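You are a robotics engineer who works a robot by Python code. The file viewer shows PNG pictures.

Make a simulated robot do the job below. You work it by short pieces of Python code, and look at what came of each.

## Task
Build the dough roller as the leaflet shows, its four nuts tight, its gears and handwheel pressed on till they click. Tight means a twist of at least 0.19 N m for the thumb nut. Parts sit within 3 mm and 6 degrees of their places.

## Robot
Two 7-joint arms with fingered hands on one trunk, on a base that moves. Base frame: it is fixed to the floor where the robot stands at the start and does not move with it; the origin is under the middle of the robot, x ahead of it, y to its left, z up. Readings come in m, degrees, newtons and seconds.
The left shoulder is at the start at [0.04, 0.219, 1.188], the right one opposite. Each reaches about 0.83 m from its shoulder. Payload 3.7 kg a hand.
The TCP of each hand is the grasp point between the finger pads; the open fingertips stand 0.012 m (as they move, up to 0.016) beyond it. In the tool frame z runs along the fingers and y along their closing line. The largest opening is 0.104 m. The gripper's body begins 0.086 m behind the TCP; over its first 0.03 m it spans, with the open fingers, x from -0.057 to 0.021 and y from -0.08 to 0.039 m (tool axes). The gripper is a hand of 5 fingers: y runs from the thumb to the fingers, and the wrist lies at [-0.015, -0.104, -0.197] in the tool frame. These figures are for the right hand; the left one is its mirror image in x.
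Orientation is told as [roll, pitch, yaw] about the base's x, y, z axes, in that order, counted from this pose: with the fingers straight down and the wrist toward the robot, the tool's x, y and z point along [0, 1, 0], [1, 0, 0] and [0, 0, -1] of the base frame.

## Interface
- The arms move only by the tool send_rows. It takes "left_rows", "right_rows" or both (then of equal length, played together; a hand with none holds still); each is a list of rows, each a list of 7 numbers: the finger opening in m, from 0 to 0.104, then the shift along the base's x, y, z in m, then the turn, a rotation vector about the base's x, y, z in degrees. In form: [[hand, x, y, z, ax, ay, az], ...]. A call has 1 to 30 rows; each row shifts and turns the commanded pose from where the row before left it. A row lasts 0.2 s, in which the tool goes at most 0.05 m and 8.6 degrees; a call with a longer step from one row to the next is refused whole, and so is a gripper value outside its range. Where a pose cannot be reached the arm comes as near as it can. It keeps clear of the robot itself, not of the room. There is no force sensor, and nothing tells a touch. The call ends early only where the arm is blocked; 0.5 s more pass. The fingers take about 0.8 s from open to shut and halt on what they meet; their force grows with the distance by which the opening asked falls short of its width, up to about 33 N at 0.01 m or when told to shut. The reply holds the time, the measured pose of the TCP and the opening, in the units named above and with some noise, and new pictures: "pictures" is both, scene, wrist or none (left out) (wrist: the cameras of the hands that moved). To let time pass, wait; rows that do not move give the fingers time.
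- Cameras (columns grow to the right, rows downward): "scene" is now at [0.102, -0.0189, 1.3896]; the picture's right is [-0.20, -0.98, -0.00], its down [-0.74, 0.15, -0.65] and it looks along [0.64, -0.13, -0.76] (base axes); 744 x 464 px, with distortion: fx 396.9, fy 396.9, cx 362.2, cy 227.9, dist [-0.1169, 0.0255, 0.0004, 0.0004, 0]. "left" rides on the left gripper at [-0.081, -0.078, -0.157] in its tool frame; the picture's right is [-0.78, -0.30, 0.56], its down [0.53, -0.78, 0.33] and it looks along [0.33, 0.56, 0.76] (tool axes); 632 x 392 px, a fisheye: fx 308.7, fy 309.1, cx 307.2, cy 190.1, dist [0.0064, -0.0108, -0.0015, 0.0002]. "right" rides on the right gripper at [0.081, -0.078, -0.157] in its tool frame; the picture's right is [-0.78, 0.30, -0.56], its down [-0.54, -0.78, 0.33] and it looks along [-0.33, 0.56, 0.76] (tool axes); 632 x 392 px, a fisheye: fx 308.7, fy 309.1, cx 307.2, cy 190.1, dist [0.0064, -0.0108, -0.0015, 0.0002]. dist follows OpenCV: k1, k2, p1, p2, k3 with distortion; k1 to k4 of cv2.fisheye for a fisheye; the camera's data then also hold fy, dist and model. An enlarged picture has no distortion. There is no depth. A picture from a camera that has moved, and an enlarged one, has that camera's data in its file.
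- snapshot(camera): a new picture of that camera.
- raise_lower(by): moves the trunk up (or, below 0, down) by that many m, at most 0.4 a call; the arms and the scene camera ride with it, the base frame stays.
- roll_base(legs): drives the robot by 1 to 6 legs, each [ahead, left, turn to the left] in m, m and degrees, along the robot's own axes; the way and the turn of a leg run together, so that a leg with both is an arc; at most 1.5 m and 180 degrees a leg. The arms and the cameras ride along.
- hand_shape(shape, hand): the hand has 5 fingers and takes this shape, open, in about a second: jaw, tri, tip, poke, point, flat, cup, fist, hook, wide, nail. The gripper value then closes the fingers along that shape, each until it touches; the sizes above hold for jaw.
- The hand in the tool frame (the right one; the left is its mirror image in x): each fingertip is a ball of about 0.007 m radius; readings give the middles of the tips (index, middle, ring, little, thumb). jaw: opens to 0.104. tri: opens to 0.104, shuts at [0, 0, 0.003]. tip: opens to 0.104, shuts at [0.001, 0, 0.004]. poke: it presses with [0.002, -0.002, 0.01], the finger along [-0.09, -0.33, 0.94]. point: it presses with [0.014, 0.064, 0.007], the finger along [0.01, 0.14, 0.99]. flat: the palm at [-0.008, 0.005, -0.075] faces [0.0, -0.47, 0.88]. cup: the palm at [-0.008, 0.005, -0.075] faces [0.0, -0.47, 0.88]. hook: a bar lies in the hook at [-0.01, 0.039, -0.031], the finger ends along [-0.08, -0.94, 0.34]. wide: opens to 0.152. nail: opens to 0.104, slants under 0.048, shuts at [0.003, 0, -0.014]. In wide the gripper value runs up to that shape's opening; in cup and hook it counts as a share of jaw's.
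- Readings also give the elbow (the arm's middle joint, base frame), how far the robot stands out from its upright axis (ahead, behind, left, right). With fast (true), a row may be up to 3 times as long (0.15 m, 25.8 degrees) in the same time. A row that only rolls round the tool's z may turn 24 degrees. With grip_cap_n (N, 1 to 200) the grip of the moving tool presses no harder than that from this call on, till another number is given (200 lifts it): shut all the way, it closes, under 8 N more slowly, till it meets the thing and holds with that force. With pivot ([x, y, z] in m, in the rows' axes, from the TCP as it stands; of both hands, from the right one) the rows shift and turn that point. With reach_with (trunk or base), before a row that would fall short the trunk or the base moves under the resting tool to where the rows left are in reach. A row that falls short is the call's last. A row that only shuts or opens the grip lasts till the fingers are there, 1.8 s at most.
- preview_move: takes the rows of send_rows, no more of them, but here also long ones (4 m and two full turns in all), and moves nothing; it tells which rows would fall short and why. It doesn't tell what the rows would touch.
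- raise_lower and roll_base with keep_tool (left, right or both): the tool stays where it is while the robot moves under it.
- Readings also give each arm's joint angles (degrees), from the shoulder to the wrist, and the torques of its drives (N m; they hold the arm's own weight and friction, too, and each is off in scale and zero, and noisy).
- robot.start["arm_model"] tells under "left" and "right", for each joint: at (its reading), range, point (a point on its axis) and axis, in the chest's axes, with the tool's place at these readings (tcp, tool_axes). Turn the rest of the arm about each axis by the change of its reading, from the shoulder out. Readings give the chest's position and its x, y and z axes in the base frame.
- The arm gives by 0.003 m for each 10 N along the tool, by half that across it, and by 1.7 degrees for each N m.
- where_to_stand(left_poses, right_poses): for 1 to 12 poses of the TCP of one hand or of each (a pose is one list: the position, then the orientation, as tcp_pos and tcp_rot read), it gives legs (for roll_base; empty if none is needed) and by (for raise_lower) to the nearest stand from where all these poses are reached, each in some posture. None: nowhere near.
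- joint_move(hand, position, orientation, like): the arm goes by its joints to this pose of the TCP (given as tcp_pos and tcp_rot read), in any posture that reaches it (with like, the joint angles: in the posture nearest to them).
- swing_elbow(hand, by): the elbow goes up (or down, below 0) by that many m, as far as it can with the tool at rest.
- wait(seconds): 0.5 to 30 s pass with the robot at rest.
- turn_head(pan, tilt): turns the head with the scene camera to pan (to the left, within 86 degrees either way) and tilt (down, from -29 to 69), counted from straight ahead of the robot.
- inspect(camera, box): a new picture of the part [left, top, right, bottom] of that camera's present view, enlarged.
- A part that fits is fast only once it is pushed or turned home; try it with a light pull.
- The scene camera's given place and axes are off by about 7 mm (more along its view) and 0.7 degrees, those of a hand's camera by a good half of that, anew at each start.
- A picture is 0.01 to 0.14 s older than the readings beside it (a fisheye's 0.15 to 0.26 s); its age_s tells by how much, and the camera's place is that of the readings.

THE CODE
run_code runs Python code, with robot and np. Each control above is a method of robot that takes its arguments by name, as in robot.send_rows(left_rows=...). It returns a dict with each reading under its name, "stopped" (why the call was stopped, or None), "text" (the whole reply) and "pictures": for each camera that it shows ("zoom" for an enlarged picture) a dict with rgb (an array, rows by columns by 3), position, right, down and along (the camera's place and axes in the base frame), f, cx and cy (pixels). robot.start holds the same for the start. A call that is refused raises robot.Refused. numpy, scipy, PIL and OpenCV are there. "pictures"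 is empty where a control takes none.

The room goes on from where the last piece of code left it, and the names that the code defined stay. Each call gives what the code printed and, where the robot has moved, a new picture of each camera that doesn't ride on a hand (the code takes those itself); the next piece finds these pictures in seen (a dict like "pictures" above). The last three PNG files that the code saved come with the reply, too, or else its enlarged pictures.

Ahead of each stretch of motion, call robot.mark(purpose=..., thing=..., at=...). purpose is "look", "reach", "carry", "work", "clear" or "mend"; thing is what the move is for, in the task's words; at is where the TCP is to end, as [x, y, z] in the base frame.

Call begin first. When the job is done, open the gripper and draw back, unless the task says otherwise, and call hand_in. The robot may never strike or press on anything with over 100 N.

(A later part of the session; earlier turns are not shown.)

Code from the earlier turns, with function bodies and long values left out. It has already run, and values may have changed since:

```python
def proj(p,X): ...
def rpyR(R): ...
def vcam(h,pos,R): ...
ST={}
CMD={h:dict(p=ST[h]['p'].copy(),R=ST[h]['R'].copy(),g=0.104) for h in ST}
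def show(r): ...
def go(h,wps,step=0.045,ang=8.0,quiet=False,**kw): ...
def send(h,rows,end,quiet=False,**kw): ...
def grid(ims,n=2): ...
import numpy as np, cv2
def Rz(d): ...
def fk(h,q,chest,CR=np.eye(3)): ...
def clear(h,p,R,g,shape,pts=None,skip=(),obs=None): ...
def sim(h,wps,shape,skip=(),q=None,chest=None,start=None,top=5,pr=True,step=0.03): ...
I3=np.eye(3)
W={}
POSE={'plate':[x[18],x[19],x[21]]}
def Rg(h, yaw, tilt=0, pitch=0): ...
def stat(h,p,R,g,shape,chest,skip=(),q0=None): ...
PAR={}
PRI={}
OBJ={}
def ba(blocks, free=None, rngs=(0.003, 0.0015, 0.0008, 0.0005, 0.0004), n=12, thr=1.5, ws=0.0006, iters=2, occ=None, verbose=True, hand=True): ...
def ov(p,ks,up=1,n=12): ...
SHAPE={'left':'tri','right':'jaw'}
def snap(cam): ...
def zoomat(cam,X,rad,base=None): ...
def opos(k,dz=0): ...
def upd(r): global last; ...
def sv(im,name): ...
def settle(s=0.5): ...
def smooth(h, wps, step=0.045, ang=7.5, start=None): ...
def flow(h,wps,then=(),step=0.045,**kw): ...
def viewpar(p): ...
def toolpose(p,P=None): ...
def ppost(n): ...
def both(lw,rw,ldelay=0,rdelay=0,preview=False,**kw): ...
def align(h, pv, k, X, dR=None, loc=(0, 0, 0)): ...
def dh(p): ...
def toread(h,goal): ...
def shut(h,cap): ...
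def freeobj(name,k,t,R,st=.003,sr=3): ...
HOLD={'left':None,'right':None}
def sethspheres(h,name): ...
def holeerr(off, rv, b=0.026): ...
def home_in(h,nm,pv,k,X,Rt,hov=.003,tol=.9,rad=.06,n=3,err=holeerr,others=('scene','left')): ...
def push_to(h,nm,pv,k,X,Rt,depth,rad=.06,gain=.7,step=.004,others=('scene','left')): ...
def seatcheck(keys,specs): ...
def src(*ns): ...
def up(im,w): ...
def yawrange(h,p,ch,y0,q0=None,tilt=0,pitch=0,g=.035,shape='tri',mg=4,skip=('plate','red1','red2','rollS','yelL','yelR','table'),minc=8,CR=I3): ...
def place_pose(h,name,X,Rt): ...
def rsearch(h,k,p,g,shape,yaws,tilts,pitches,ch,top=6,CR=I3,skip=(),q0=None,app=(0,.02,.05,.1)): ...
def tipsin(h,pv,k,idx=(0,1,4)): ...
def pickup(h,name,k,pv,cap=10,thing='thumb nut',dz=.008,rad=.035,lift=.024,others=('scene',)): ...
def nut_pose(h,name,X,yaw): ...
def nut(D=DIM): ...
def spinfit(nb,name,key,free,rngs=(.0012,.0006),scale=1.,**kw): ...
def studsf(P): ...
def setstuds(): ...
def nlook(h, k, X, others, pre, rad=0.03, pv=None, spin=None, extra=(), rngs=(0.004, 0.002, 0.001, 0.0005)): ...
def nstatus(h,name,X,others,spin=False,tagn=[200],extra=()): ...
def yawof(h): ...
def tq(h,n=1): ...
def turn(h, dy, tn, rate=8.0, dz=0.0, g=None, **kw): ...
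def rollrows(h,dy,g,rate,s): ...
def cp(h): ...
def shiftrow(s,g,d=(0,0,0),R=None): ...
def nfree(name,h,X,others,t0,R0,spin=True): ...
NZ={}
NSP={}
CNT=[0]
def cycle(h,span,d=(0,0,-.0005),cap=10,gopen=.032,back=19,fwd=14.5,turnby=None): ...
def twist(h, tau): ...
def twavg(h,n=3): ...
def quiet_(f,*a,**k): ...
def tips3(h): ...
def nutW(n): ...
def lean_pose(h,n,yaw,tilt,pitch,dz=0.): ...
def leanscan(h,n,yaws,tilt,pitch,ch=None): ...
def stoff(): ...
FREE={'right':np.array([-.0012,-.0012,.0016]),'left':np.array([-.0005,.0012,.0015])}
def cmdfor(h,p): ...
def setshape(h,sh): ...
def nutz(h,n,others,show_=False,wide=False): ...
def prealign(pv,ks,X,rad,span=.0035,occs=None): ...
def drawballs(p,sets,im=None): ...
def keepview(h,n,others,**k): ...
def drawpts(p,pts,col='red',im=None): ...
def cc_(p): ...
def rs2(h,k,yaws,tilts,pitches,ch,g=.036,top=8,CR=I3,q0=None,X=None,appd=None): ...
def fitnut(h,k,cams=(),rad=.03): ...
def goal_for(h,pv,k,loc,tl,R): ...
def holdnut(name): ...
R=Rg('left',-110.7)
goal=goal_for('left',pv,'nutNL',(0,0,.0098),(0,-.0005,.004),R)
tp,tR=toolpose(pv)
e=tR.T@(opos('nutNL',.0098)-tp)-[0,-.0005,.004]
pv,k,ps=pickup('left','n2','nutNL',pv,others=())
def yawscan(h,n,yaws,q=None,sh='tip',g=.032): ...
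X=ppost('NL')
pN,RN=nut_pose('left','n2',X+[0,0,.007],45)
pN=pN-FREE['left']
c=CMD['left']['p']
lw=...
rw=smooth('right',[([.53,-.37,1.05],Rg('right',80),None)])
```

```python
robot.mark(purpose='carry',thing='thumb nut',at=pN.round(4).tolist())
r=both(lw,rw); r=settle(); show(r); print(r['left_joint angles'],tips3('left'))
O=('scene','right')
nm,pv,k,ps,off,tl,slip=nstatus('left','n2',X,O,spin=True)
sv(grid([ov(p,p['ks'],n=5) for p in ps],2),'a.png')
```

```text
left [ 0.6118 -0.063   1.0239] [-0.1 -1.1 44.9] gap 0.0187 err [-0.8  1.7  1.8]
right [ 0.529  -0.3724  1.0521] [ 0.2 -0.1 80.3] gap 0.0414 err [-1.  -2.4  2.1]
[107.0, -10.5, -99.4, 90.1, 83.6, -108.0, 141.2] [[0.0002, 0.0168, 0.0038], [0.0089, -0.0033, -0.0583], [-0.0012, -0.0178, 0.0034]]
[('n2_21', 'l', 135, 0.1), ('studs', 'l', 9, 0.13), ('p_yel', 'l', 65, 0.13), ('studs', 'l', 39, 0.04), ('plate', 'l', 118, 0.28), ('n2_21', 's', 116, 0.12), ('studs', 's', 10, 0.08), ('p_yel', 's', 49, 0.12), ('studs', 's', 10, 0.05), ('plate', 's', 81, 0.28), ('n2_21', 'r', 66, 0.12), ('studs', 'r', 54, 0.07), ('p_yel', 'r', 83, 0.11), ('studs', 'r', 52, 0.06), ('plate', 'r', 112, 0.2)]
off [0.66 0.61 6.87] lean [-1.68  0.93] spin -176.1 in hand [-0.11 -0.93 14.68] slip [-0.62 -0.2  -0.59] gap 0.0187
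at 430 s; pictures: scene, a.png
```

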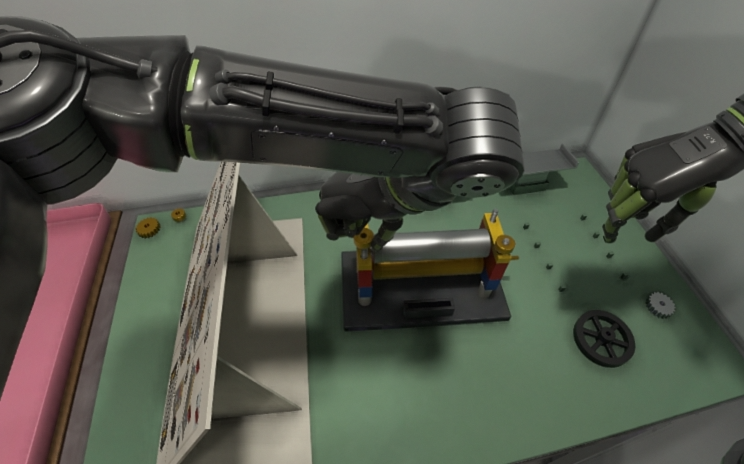

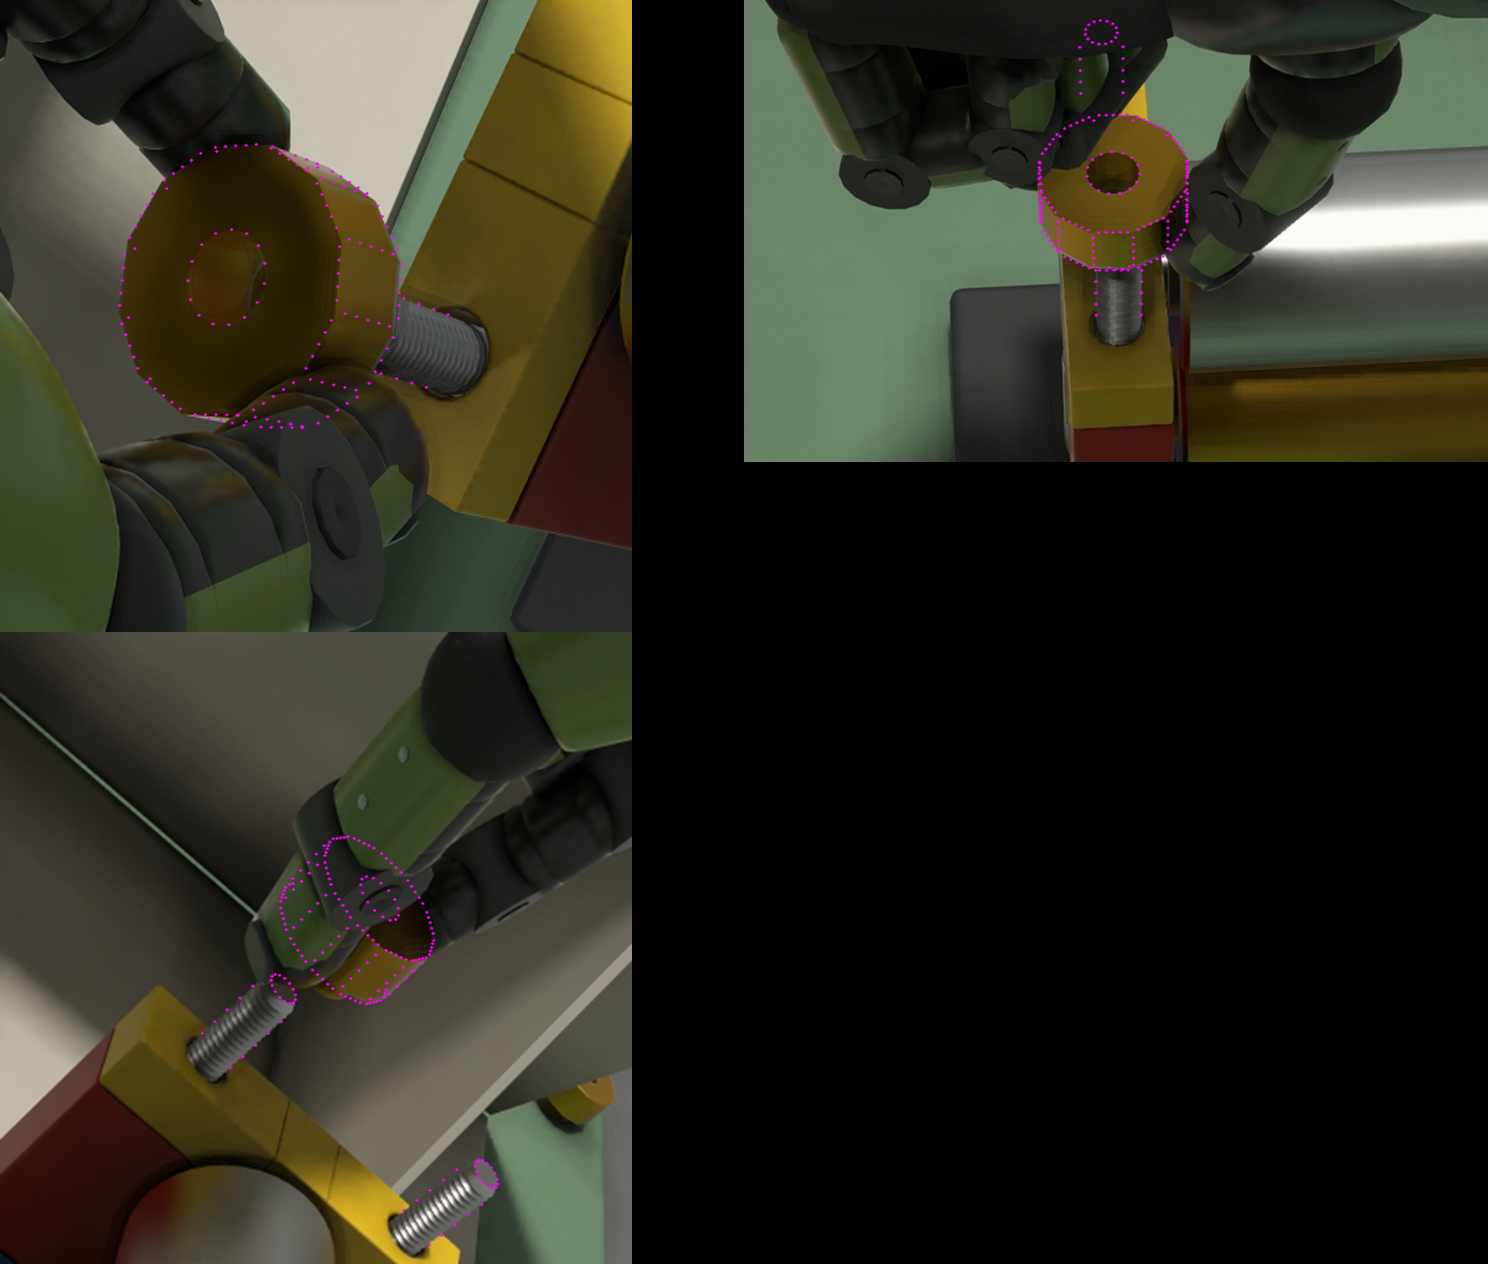

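```python
def set_on(h,nm,pv,k,X,O):
    robot.mark(purpose='carry',thing='thumb nut',at=(X+[0,0,-.002]).round(4).tolist())
    for i in range(3):
        p0,R0_,g0=align(h,pv,k,X); go(h,[(p0+[0,0,.002],R0_,None,.005)],quiet=True); r=settle()
        nm,pv,k,ps,off,tl,slip=quiet_(nstatus,h,nm,X,O)
        if np.hypot(*off[:2])<1.0: break
    else: return False,nm,pv,k,ps,off
    c=CMD[h]['p']-[.6*off[0]/1000,.6*off[1]/1000,off[2]/1000+.007]
    go(h,[(c,None,None,.003)],quiet=True); r=settle(); nm,pv,k,ps,off,tl,slip=quiet_(nstatus,h,nm,X,O)
    if off[2]>-4.5 or abs(slip[2])>1.2: return False,nm,pv,k,ps,off
    c=CMD[h]['p']-[.5*off[0]/1000,.5*off[1]/1000,off[2]/1000+.0172]
    go(h,[(c,None,None,.003)],quiet=True); r=settle(); print(tq(h)); nm,pv,k,ps,off,tl,slip=quiet_(nstatus,h,nm,X,O)
    return True,nm,pv,k,ps,off
ok,nm,pv,k,ps,off=set_on('left',nm,pv,k,X,O); print(ok,((ST['left']['p']-CMD['left']['p'])*1000).round(1))
sv(grid([ov(p,p['ks'],n=5) for p in ps],2),'a.png')
```

```text
off [-0.26 -0.39  2.27] lean [-0.06  0.41] spin -176.8 in hand [-0.23 -1.04 14.54] slip [-0.12 -0.11 -0.15] gap 0.0187
off [-0.5   0.27 -7.93] lean [-0.45  0.3 ] spin 180.0 in hand [ 0.46 -0.92 14.66] slip [0.69 0.13 0.12] gap 0.0185
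[13.47  1.41  5.91 -1.59 -0.35 -0.83 -0.09]
off [  0.17   0.03 -16.57] lean [-0.52 -0.19] spin 177.2 in hand [ 0.27 -1.16 14.55] slip [-0.19 -0.24 -0.11] gap 0.0183
True [-1.   1.7  1.5]
at 435 s; pictures: scene, a.png
```

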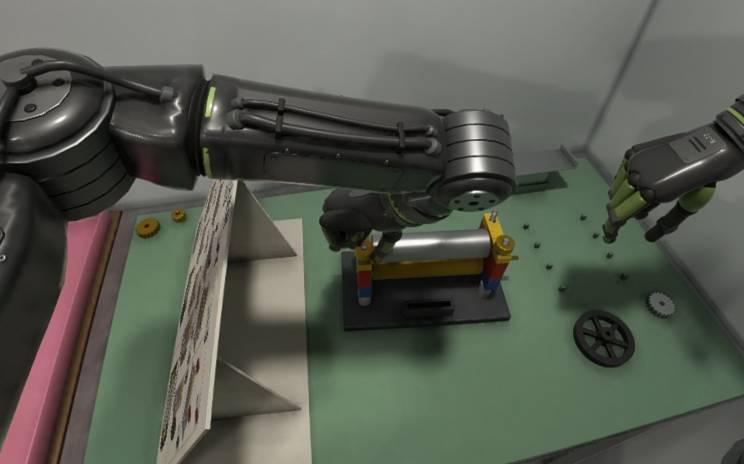

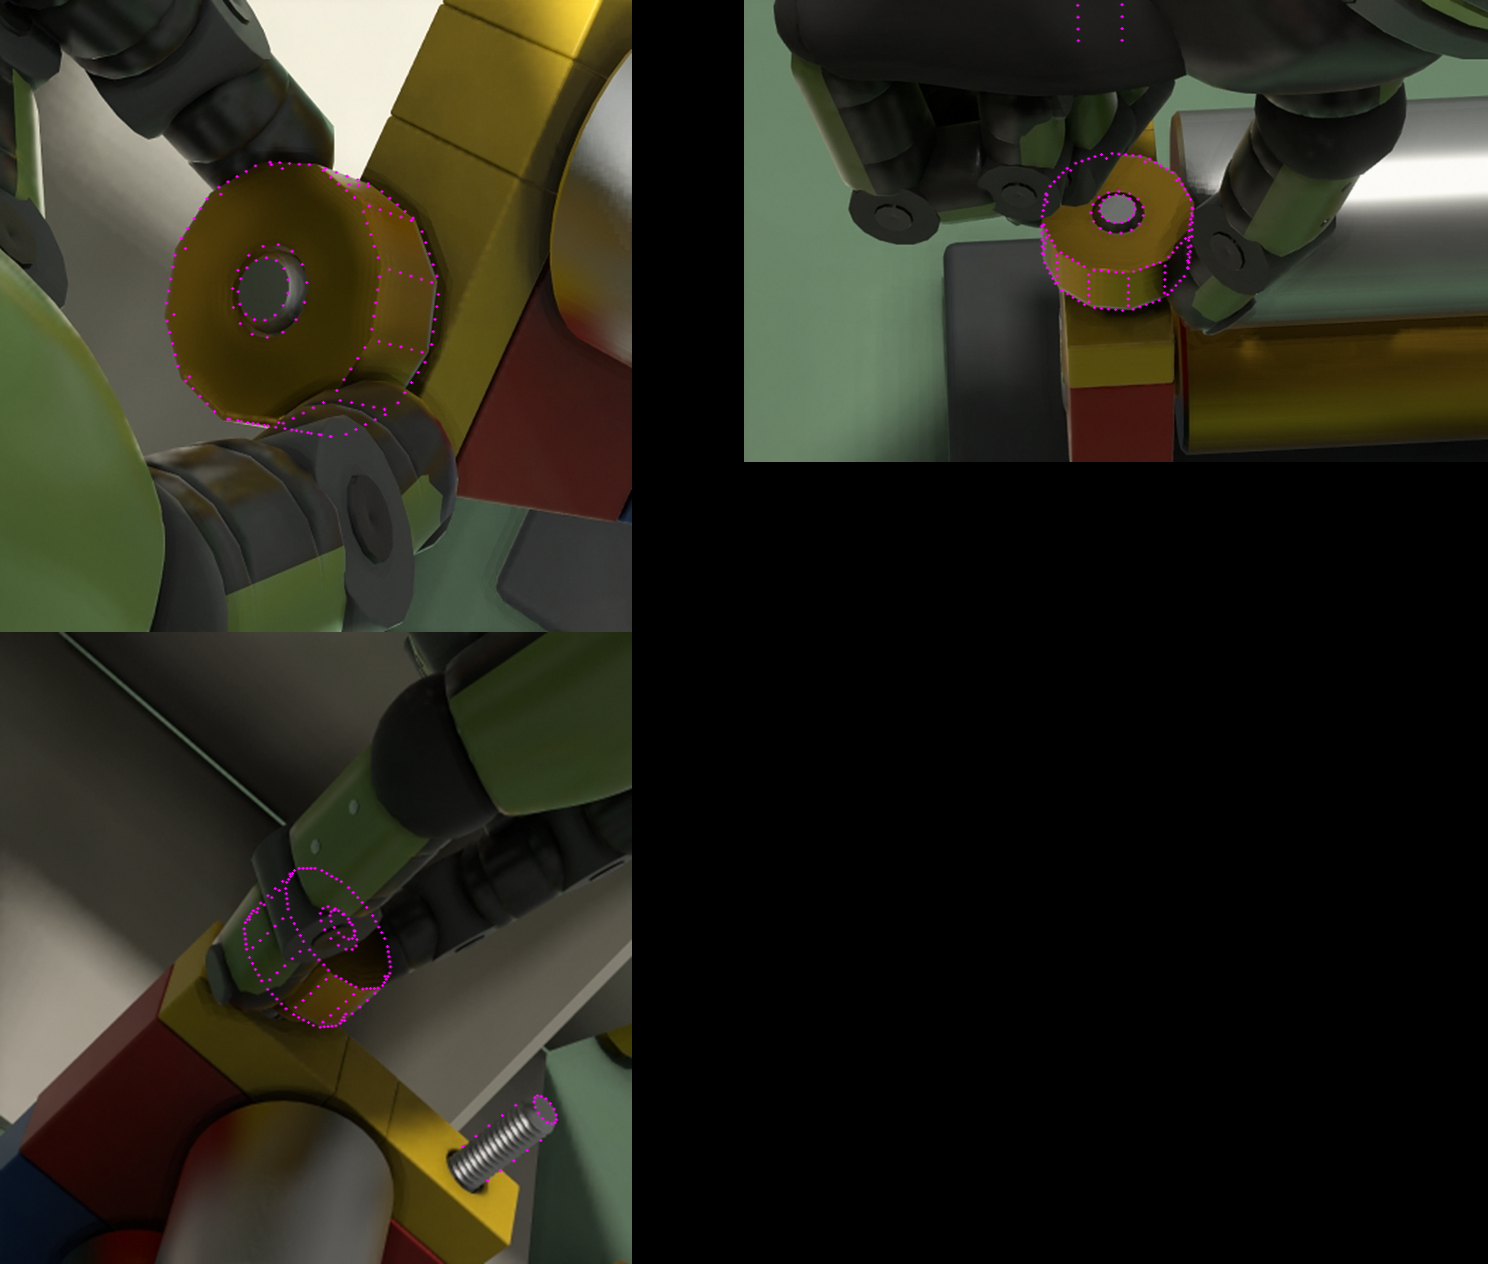

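```python
HOLD['left']=None; NZ['NL']=off[2]/1000; NSP['NL']=27.2
y0=yawof('left'); w=[(CMD['left']['p']-[0,0,.004],Rg('left',y),None) for y in(y0,y0-50,y0-100,y0-150)]
q,end,o,e=sim('left',w,'tip',skip=('plate','rollS','yelL','red1'))
assert o[0][0]>=10
robot.mark(purpose='work',thing='thumb nut',at=ST['left']['p'].round(4).tolist())
s=cp('left'); rows=shiftrow(s,0.,np.array([0,0,-.0005]),Rg('left',y0)); rows+=rollrows('left',-150,0.,13,s); print(robot.preview_move(left_rows=rows)['text'].split('\n')[0])
r=send('left',rows,s,quiet=True); r=settle(); show(r); print(r['left_joint angles'],tips3('left'),twist('left',tq('left')))
NZ['NL']-=.0005
e,ps=quiet_(nutz,'left','NL',O,True,wide=True)
```

```text
left n 28 ikerr 0.000 q [ 92.  16. -92.  91. 114. -57. -37.] elbow [0.56 0.31 1.2 ] [(17, 'board', 'flange', 23), (45, 'rollG', 'indextip', 8), (55, 'blue1', 'indextip', 0), (84, 'spL', 'indextip', 0), (89, 'spM', 'indextip', 3)]
every row is in reach
left [ 0.6095 -0.0632  0.9998] [  -0.1    0.  -104.8] gap 0.018 err [-3.3  2.3  1.6]
right [ 0.5289 -0.3724  1.0522] [ 0.1 -0.1 80.3] gap 0.0414 err [-1.1 -2.4  2.2]
[88.5, 17.0, -86.7, 91.8, 108.9, -61.2, -34.9] [[-0.0001, 0.0163, 0.0039], [0.0089, -0.0033, -0.0583], [-0.0015, -0.0166, 0.0039]] 0.17233457487081094
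prealign 0.19 [ 0.4 -0.1  1.2  0.7  0.1 -0.5]
NUT z -16.88 xy [ 0.   -0.01] spin 29.0 tcp-nut [ 0.28 -0.54 14.91] yaw -104.8 tq [15.85 -1.37  7.73 -1.14  0.07  0.64 -0.15] tp-read [ 2.2 -0.9 -0.5]
at 438 s; pictures: scene, a.png
```

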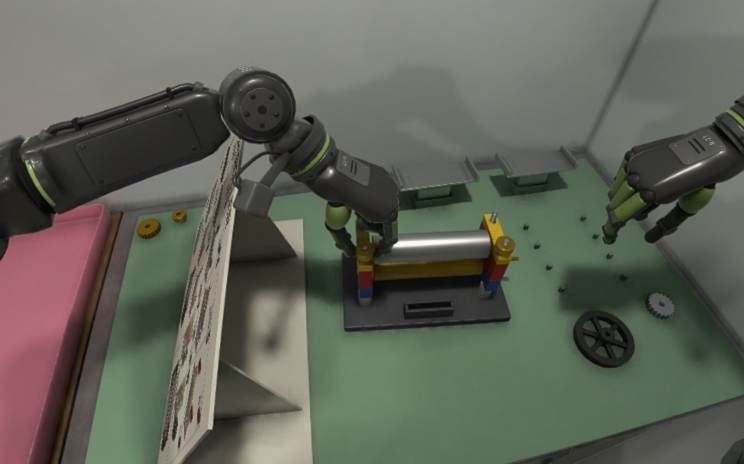

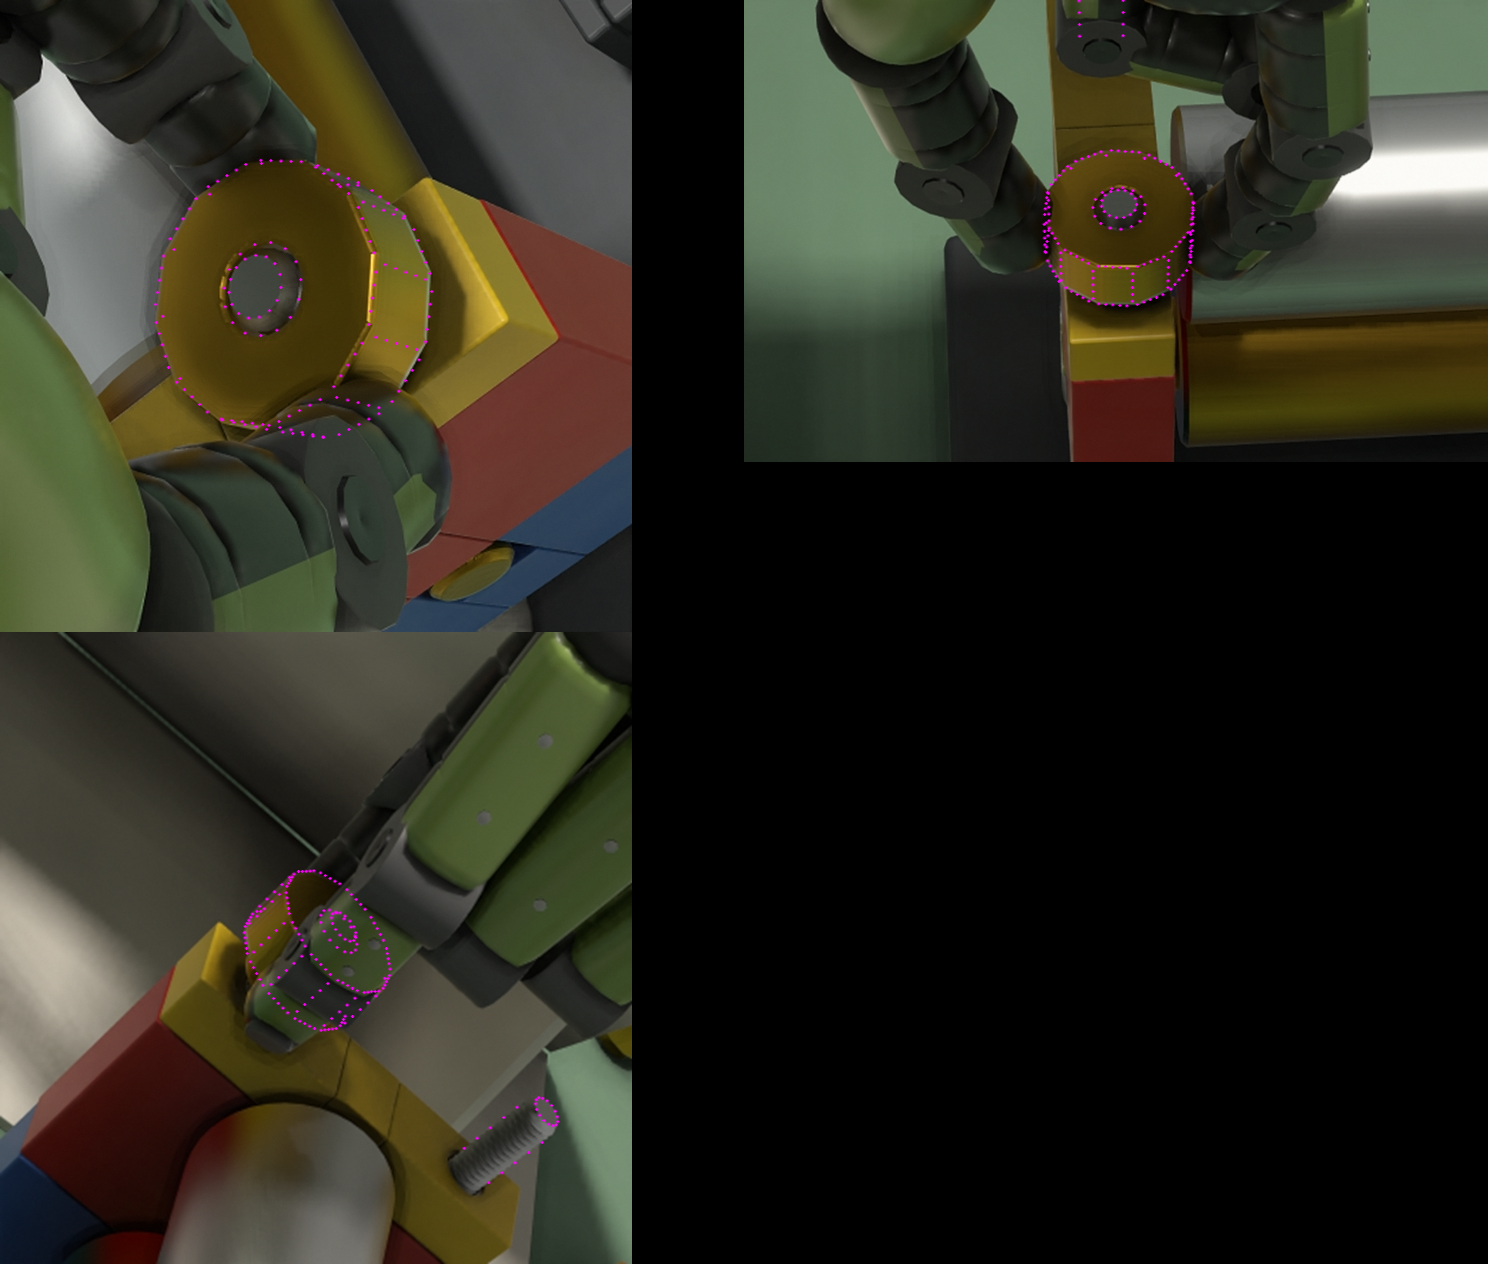

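```python
def armclear(h,skip=('plate','rollS','yelL','yelR','red1','red2')):
    q=np.array(last[h+'_joint angles']); pts=fk(h,q,np.array(last['chest position']),I3)[2]; return clear(h,ST[h]['p'],ST[h]['R'],.03,SHAPE[h],pts,tuple(skip)+tuple(k for k in W if k.startswith('nut@')))[:2]
print(armclear('left'))
for i in range(5):
    cycle('left',150,(-.0003 if i==0 else 0,0,-.0009 if i==0 else -.0005),gopen=.033); ac=armclear('left'); print(last['left_joint angles'],ac,round(twist('left',tq('left')),3))
    if ac[0][0]<9: break
r=settle(); NZ['NL']-=.0005*(i+1)
e,ps=quiet_(nutz,'left','NL',O,True,wide=True)
```

```text
[(24, 'board', 'flange'), (54, 'rollG', 'indextip')]
dt 6.7 err [-1.1  1.8  1.3] rot [-0.3, -0.1, -105.1] gap 0.0206 [15.48 -1.47  7.97 -0.29  0.33  0.74 -0.13]
[88.6, 16.8, -86.8, 91.5, 109.3, -61.4, -35.4] [(23, 'board', 'flange'), (52, 'rollG', 'indextip')] 0.199
dt 6.8 err [-1.3  1.4  1.3] rot [-0.1, -0.2, -105.3] gap 0.0201 [16.56 -1.35  8.36 -0.65  0.23  0.98 -0.13]
[89.1, 16.9, -87.4, 91.5, 109.9, -60.7, -35.7] [(22, 'board', 'forearm'), (52, 'rollG', 'indextip')] 0.167
dt 7.5 err [-1.4  0.7  1.3] rot [0.1, -0.4, -105.0] gap 0.0201 [16.56 -1.14  7.49 -1.6  -0.06  0.48 -0.15]
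[88.7, 17.0, -87.2, 91.7, 109.4, -60.5, -35.5] [(20, 'board', 'forearm'), (51, 'rollG', 'indextip')] 0.15
dt 6.8 err [-2.8  1.2  0.8] rot [0.3, 0.0, -105.4] gap 0.0222 [15.96 -0.72  8.08 -2.27 -0.4   1.11 -0.33]
[89.0, 16.8, -87.8, 91.8, 109.4, -60.4, -35.7] [(21, 'board', 'forearm'), (51, 'rollG', 'indextip')] 0.268
dt 6.4 err [-0.3  1.9 -0.3] rot [0.1, 0.1, -105.6] gap 0.0232 [16.64 -0.38  8.39 -1.61  0.02  0.79 -0.24]
[89.2, 16.8, -87.7, 91.5, 109.9, -60.7, -36.0] [(20, 'board', 'camera'), (48, 'rollG', 'indextip')] 0.263
prealign 0.27 [-1.4  1.   0.6  0.6  0.2 -0.6]
NUT z -19.4 xy [-0.03  0.02] spin 0.5 tcp-nut [ 0.36 -0.98 13.51] yaw -105.6 tq [16.51 -0.73  8.26 -1.72 -0.12  0.92 -0.23] tp-read [-0.1 -1.   0.3]
at 473 s; pictures: scene, a.png
```

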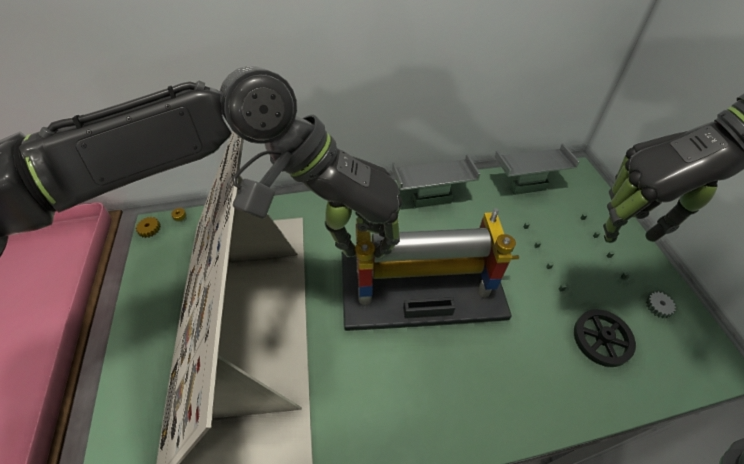

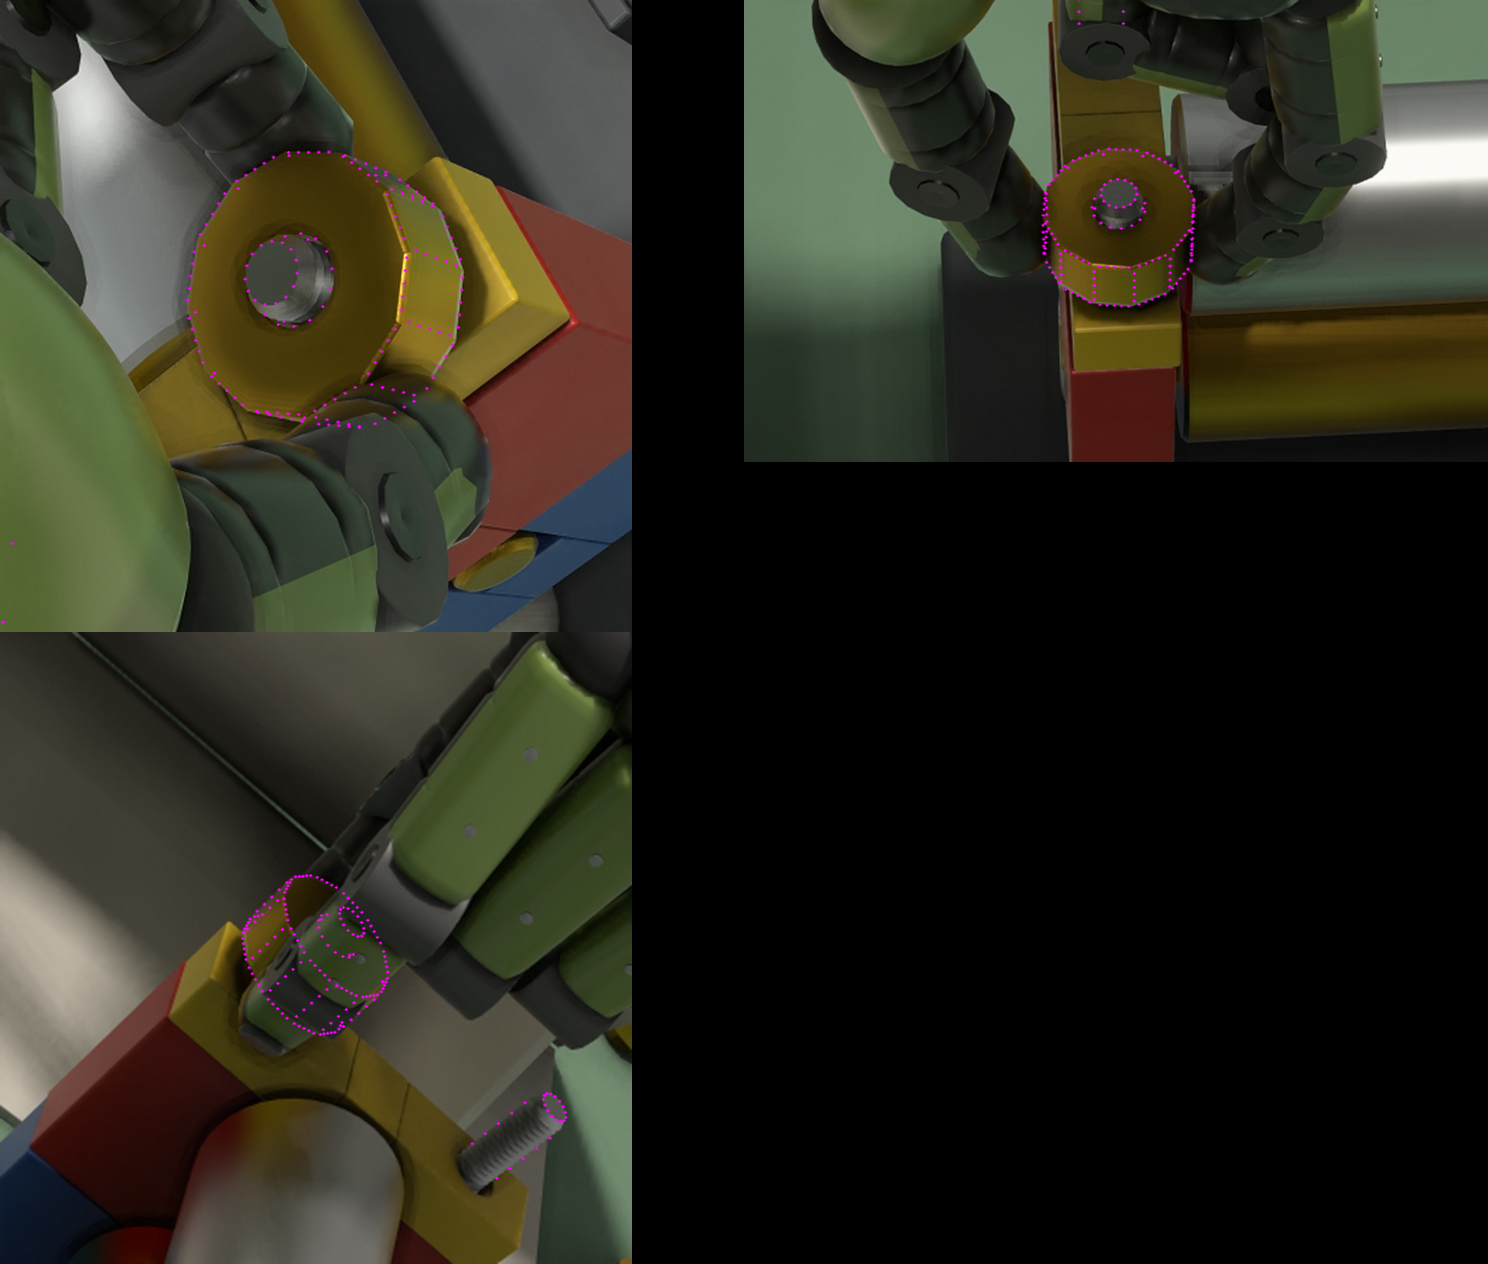

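```python
def spinonly(h,n,others=('scene',),tag=''):
    X=ppost(n); CNT[0]+=1; name=f'nf{CNT[0]}'; k=freeobj(name,'nutNR',X+[0,0,NZ[n]],Rz(NSP.get(n,0)),.0002,.4); PRI[name+'.r2']=(0,.5); PRI[name+'.t2']=(X[2]+NZ[n],.001); pv=snap(h); ps=[]; nb=[]
    for cam in(h,)+tuple(others):
        b=pv if cam==h else snap(cam); p=zoomat(cam,opos(k,.01),.024 if cam==h else .034,b); p['ks']=[k,'studs']; p['occ']=[W[q] for q in('board',)]; p2=dict(p); p2['occ']=[W['board'],OBJ[k][0](PAR)]; ps.append(p); nb+=[(p,k),(p2,'studs')]
        for m in viewpar(p)[:3]: PRI[m]=(0,.002)
    vs=set(sum([viewpar(p)[:6] for p in ps],[])); fr=lambda m:m in vs or m.startswith(name+'.')
    ba(nb,free=lambda m:m in vs,rngs=(.004,.002,.001),verbose=False,n=5); spinfit(nb,k,name+'.r2',fr,scale=np.pi/180); ba(nb,free=fr,rngs=(.0008,.0005),verbose=False,n=6); st=[(s[2],s[3]) for s in ba.stats if s[0]==k]
    _,t,R=OBJ[k][0](PAR); tp,tR=toolpose(pv); NZ[n]=t[2]-X[2]; NSP[n]=np.degrees(np.arctan2(R[1,0],R[0,0]))%30; tp_=last[h+'_fingertips']
    print(tag,'yaw',round(rpyR(ST[h]['R'])[2],1),'spin',round(NSP[n],1),'z',round(NZ[n]*1000,2),'twist',round(twist(h,tq(h)),3),'nut in tool',(tR.T@(t+[0,0,.0103]-tp)*1000).round(1),'idx',np.round(np.array(tp_[0])*1000,1),'thumb',np.round(np.array(tp_[4])*1000,1),st)
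    return ps
def roll(h,dy,rate=12,g=None,**kw):
    s=cp(h); return send(h,rollrows(h,dy,s['g'] if g is None else g,rate,s),s,quiet=True,**kw)
cycle('left',150,(0,-.0003,.0006),gopen=.033); r=settle(); NZ['NL']-=.0005; ps=spinonly('left','NL')
cycle('left',150,(0,0,-.0002),gopen=.033,turnby=45); r=settle(); NZ['NL']-=.00015; ps=spinonly('left','NL')
sv(grid([ov(p,p['ks'],n=5) for p in ps],2),'a.png')
```

```text
dt 6.7 err [-1.7  1.4  0.5] rot [0.1, -0.4, -105.7] gap 0.021 [15.52 -0.98  8.08 -1.2  -0.07  0.86 -0.23]
 yaw -105.7 spin 2.3 z -19.95 twist 0.219 nut in tool [-0.1 -0.6  4.5] idx [ 0.1 17.   4.9] thumb [  0.3 -18.3   3.9] [(136, 0.14), (137, 0.1)]
dt 5.4 err [-1.2  2.2  1.7] rot [-0.2, -0.1, -0.5] gap 0.0197 [13.81  0.57  7.18 -1.58 -0.94 -0.67 -0.07]
 yaw -0.4 spin 19.7 z -20.18 twist 0.102 nut in tool [ 0.5 -1.3  4.4] idx [ 0.  16.   3.9] thumb [ -1.2 -17.7   2.8] [(132, 0.1), (5, 0.06)]
at 486 s; pictures: scene, a.png
```

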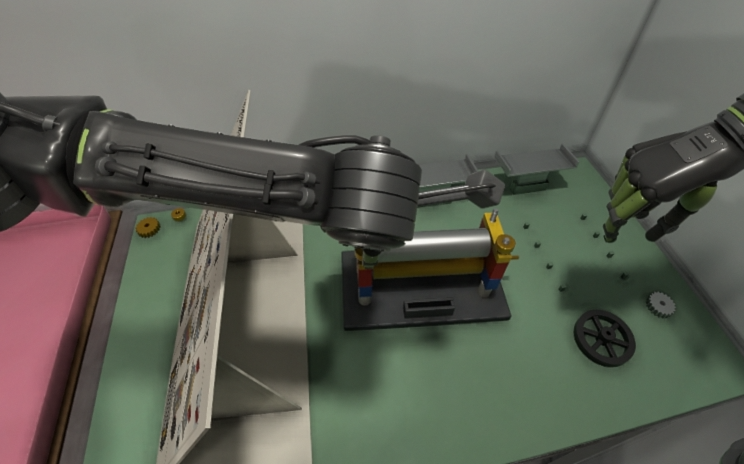

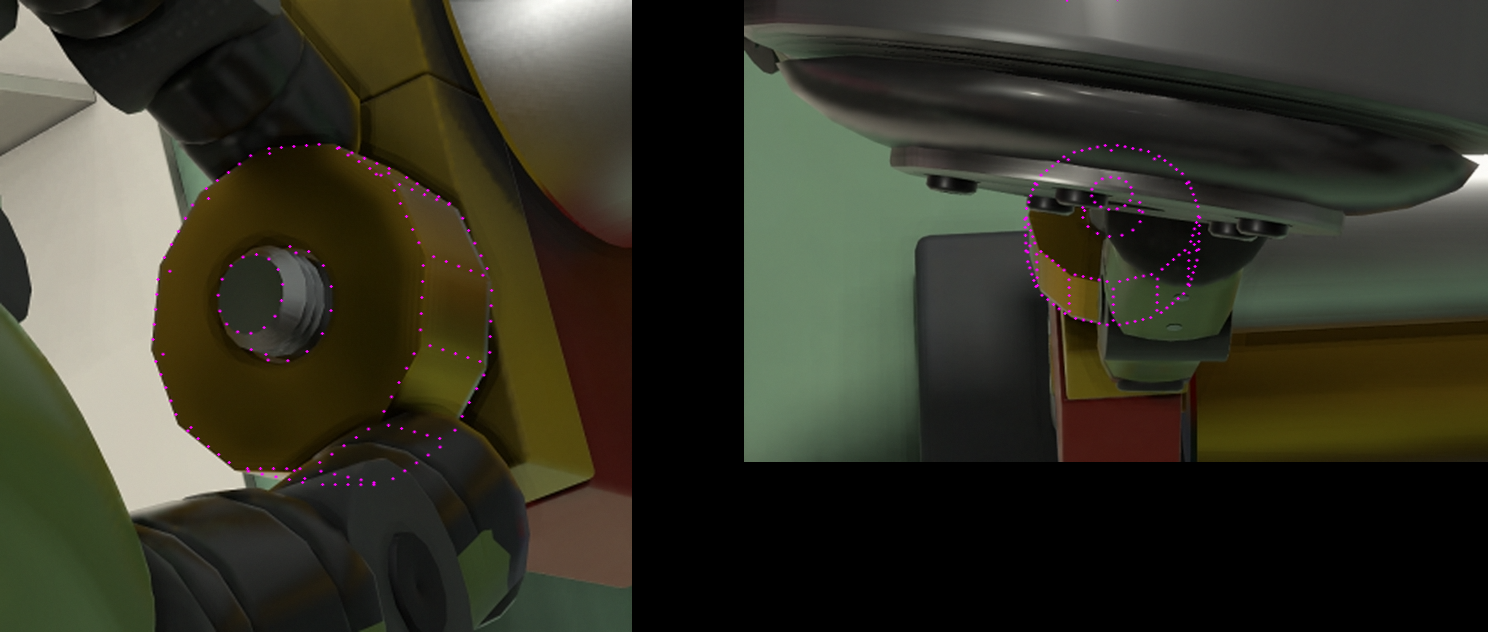

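```python
TH={'NL':0.}
def track(h,n,exp,tag=''):
    s0=NSP[n]; ps=spinonly(h,n,tag=tag); d=(NSP[n]-s0-exp+15)%30-15+exp; TH[n]+=d; print('    turned',round(d,1),'total',round(TH[n],1)); return d,ps
for i in range(7):
    r=roll('left',-15,15); t1=twist('left',tq('left')); r=settle(); d,ps=track('left','NL',-8,f'imm {t1:.2f}')
    if d>-6: break
sv(grid([ov(p,p['ks'],n=5) for p in ps],2),'a.png')
```

```text
imm 0.12 yaw -14.9 spin 7.5 z -20.18 twist 0.109 nut in tool [ 0.1 -1.6  4.3] idx [ 0.  16.   3.9] thumb [ -1.2 -17.7   2.8] [(140, 0.12), (36, 0.2)]
    turned -12.2 total -12.2
imm 0.22 yaw -30.2 spin 17.0 z -20.22 twist 0.173 nut in tool [ 0.1 -1.6  4.2] idx [ 0.  16.   3.9] thumb [ -1.2 -17.7   2.8] [(132, 0.11), (62, 0.08)]
    turned -20.5 total -32.6
imm 0.18 yaw -45.2 spin 5.2 z -20.27 twist 0.229 nut in tool [ 0.3 -1.9  4.3] idx [ 0.  16.   3.9] thumb [ -0.3 -19.2   2.7] [(134, 0.08), (55, 0.06)]
    turned -11.9 total -44.5
imm 0.32 yaw -59.9 spin 20.5 z -20.24 twist 0.238 nut in tool [ 0.4 -1.5  5.1] idx [ 0.  16.   3.9] thumb [ -0.3 -19.2   2.7] [(131, 0.08), (0, 0)]
    turned -14.6 total -59.2
imm 0.31 yaw -75.1 spin 7.7 z -20.32 twist 0.286 nut in tool [-0.7 -1.6  4.4] idx [-1.4 15.5  4.4] thumb [ -1.  -18.7   2.3] [(136, 0.08), (137, 0.05)]
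    turned -12.8 total -71.9
imm 0.36 yaw -90.2 spin 29.5 z -20.36 twist 0.299 nut in tool [ 0.5 -1.2  4.5] idx [-1.4 15.5  4.4] thumb [ -0.9 -17.6   3.4] [(131, 0.07), (135, 0.06)]
    turned -8.2 total -80.1
imm 0.22 yaw -105.1 spin 1.0 z -20.37 twist 0.268 nut in tool [-1.3 -1.2  4.3] idx [-1.4 15.5  4.4] thumb [  1.  -18.4   2. ] [(134, 0.1), (134, 0.1)]
    turned 1.5 total -78.6
at 494 s; pictures: scene, a.png
```

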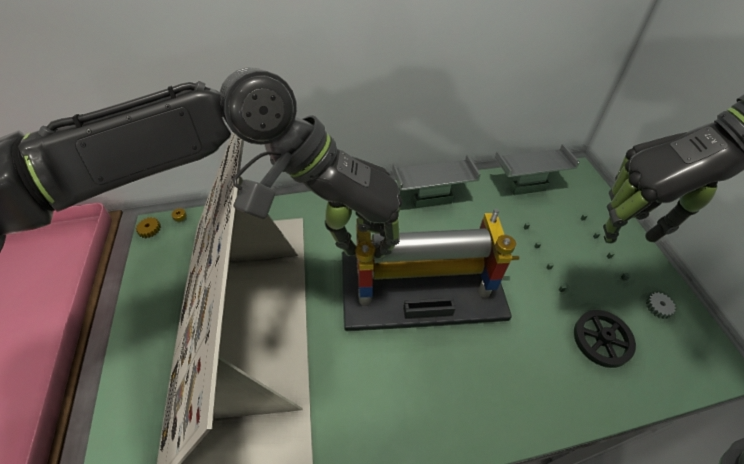

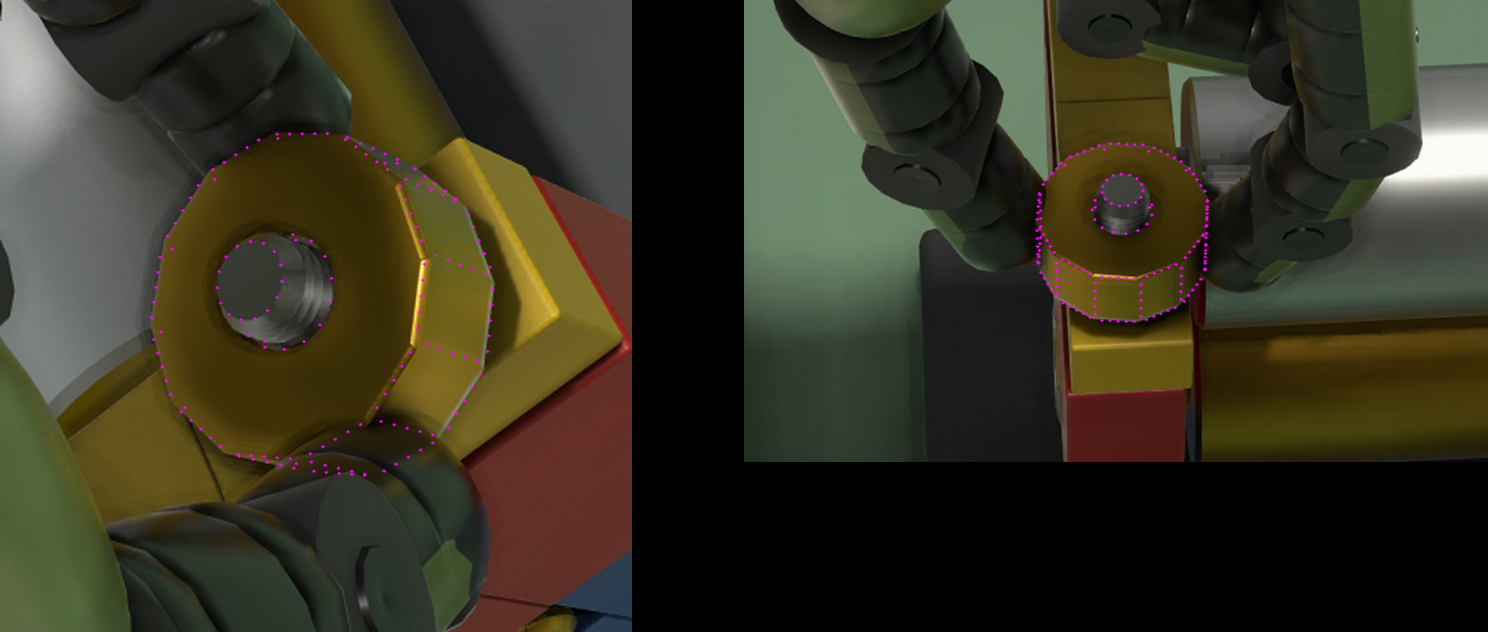

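```python
r=go('left',[(None,None,.033)],quiet=True); t1=twist('left',tq('left')); r=settle(); d,ps=track('left','NL',0,f'open {t1:.2f}')
sv(grid([ov(p,p['ks'],n=5) for p in ps],2),'a.png'); print(tq('left'))
```

```text
open 0.19 yaw -105.3 spin 0.1 z -20.27 twist 0.195 nut in tool [-1.3 -1.9  4. ] idx [ 0.1 24.2  4. ] thumb [ -0.1 -24.4   2.7] [(153, 0.1), (158, 0.09)]
    turned -0.9 total -79.6
[15.32 -1.19  7.56 -0.45  0.5   0.56 -0.09]
at 496 s; pictures: scene, a.png
```

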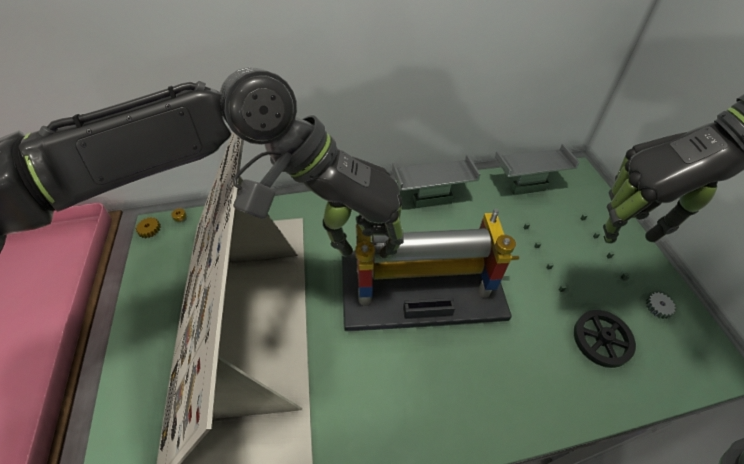

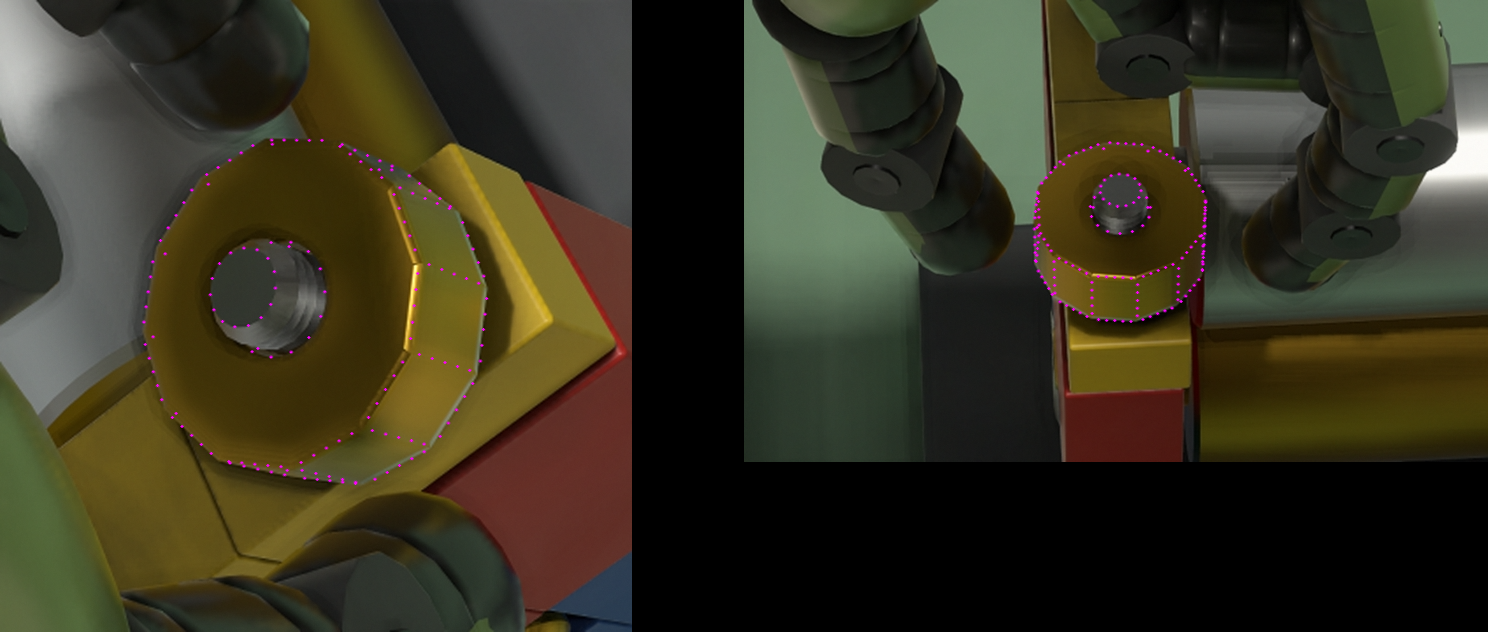

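```python
s=cp('left'); rows=shiftrow(s,.033,np.array([0,0,-.0002])); rows+=rollrows('left',60,.033,15,s); r=send('left',rows,s,quiet=True); print('free',round(twist('left',tq('left')),3))
r=shut('left',20); r=settle(); d,ps=track('left','NL',0,'grip')
for i in range(5):
    r=roll('left',-12,12); t1=twist('left',tq('left')); r=settle(); d,ps=track('left','NL',-6,f'imm {t1:.2f}')
    if d>-2.5 and i>0: break
sv(grid([ov(p,p['ks'],n=5) for p in ps],2),'a.png')
```

```text
free 0.223
tips [[-0.0003, 0.0152, 0.0044], [0.0082, -0.0031, -0.0571], [0.0254, -0.0059, -0.0642], [0.036, -0.0065, -0.0693], [0.0002, -0.0176, 0.0032]] 0.0179
grip yaw -45.4 spin 0.1 z -20.37 twist 0.161 nut in tool [-0.2 -1.8  4.8] idx [-0.3 15.2  4.4] thumb [  0.2 -17.6   3.2] [(115, 0.07), (49, 0.06)]
    turned 0.0 total -79.5
imm 0.23 yaw -57.2 spin 0.8 z -20.33 twist 0.26 nut in tool [-1.3 -1.4  4.8] idx [ 0.2 16.5  3.8] thumb [ -3.2 -18.    2.2] [(134, 0.11), (0, 0)]
    turned 0.7 total -78.8
imm 0.42 yaw -69.1 spin 19.5 z -20.37 twist 0.346 nut in tool [-0.9 -1.3  5.4] idx [-0.5 16.8  4.9] thumb [ -3.2 -18.    2.2] [(140, 0.13), (125, 0.1)]
    turned -11.3 total -90.1
imm 0.36 yaw -81.3 spin 12.1 z -20.42 twist 0.356 nut in tool [ 2.7 -1.7  4.7] idx [-2.4 14.4  4.1] thumb [ -0.2 -18.2   3.7] [(129, 0.09), (127, 0.07)]
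    turned -7.4 total -97.5
imm 0.34 yaw -93.9 spin 14.5 z -20.42 twist 0.274 nut in tool [ 6.1 -1.5  5.5] idx [-7.5  5.7  2.4] thumb [  0.4 -15.5   1.5] [(72, 0.12), (107, 0.09)]
    turned 2.4 total -95.1
at 505 s; pictures: scene, a.png
```

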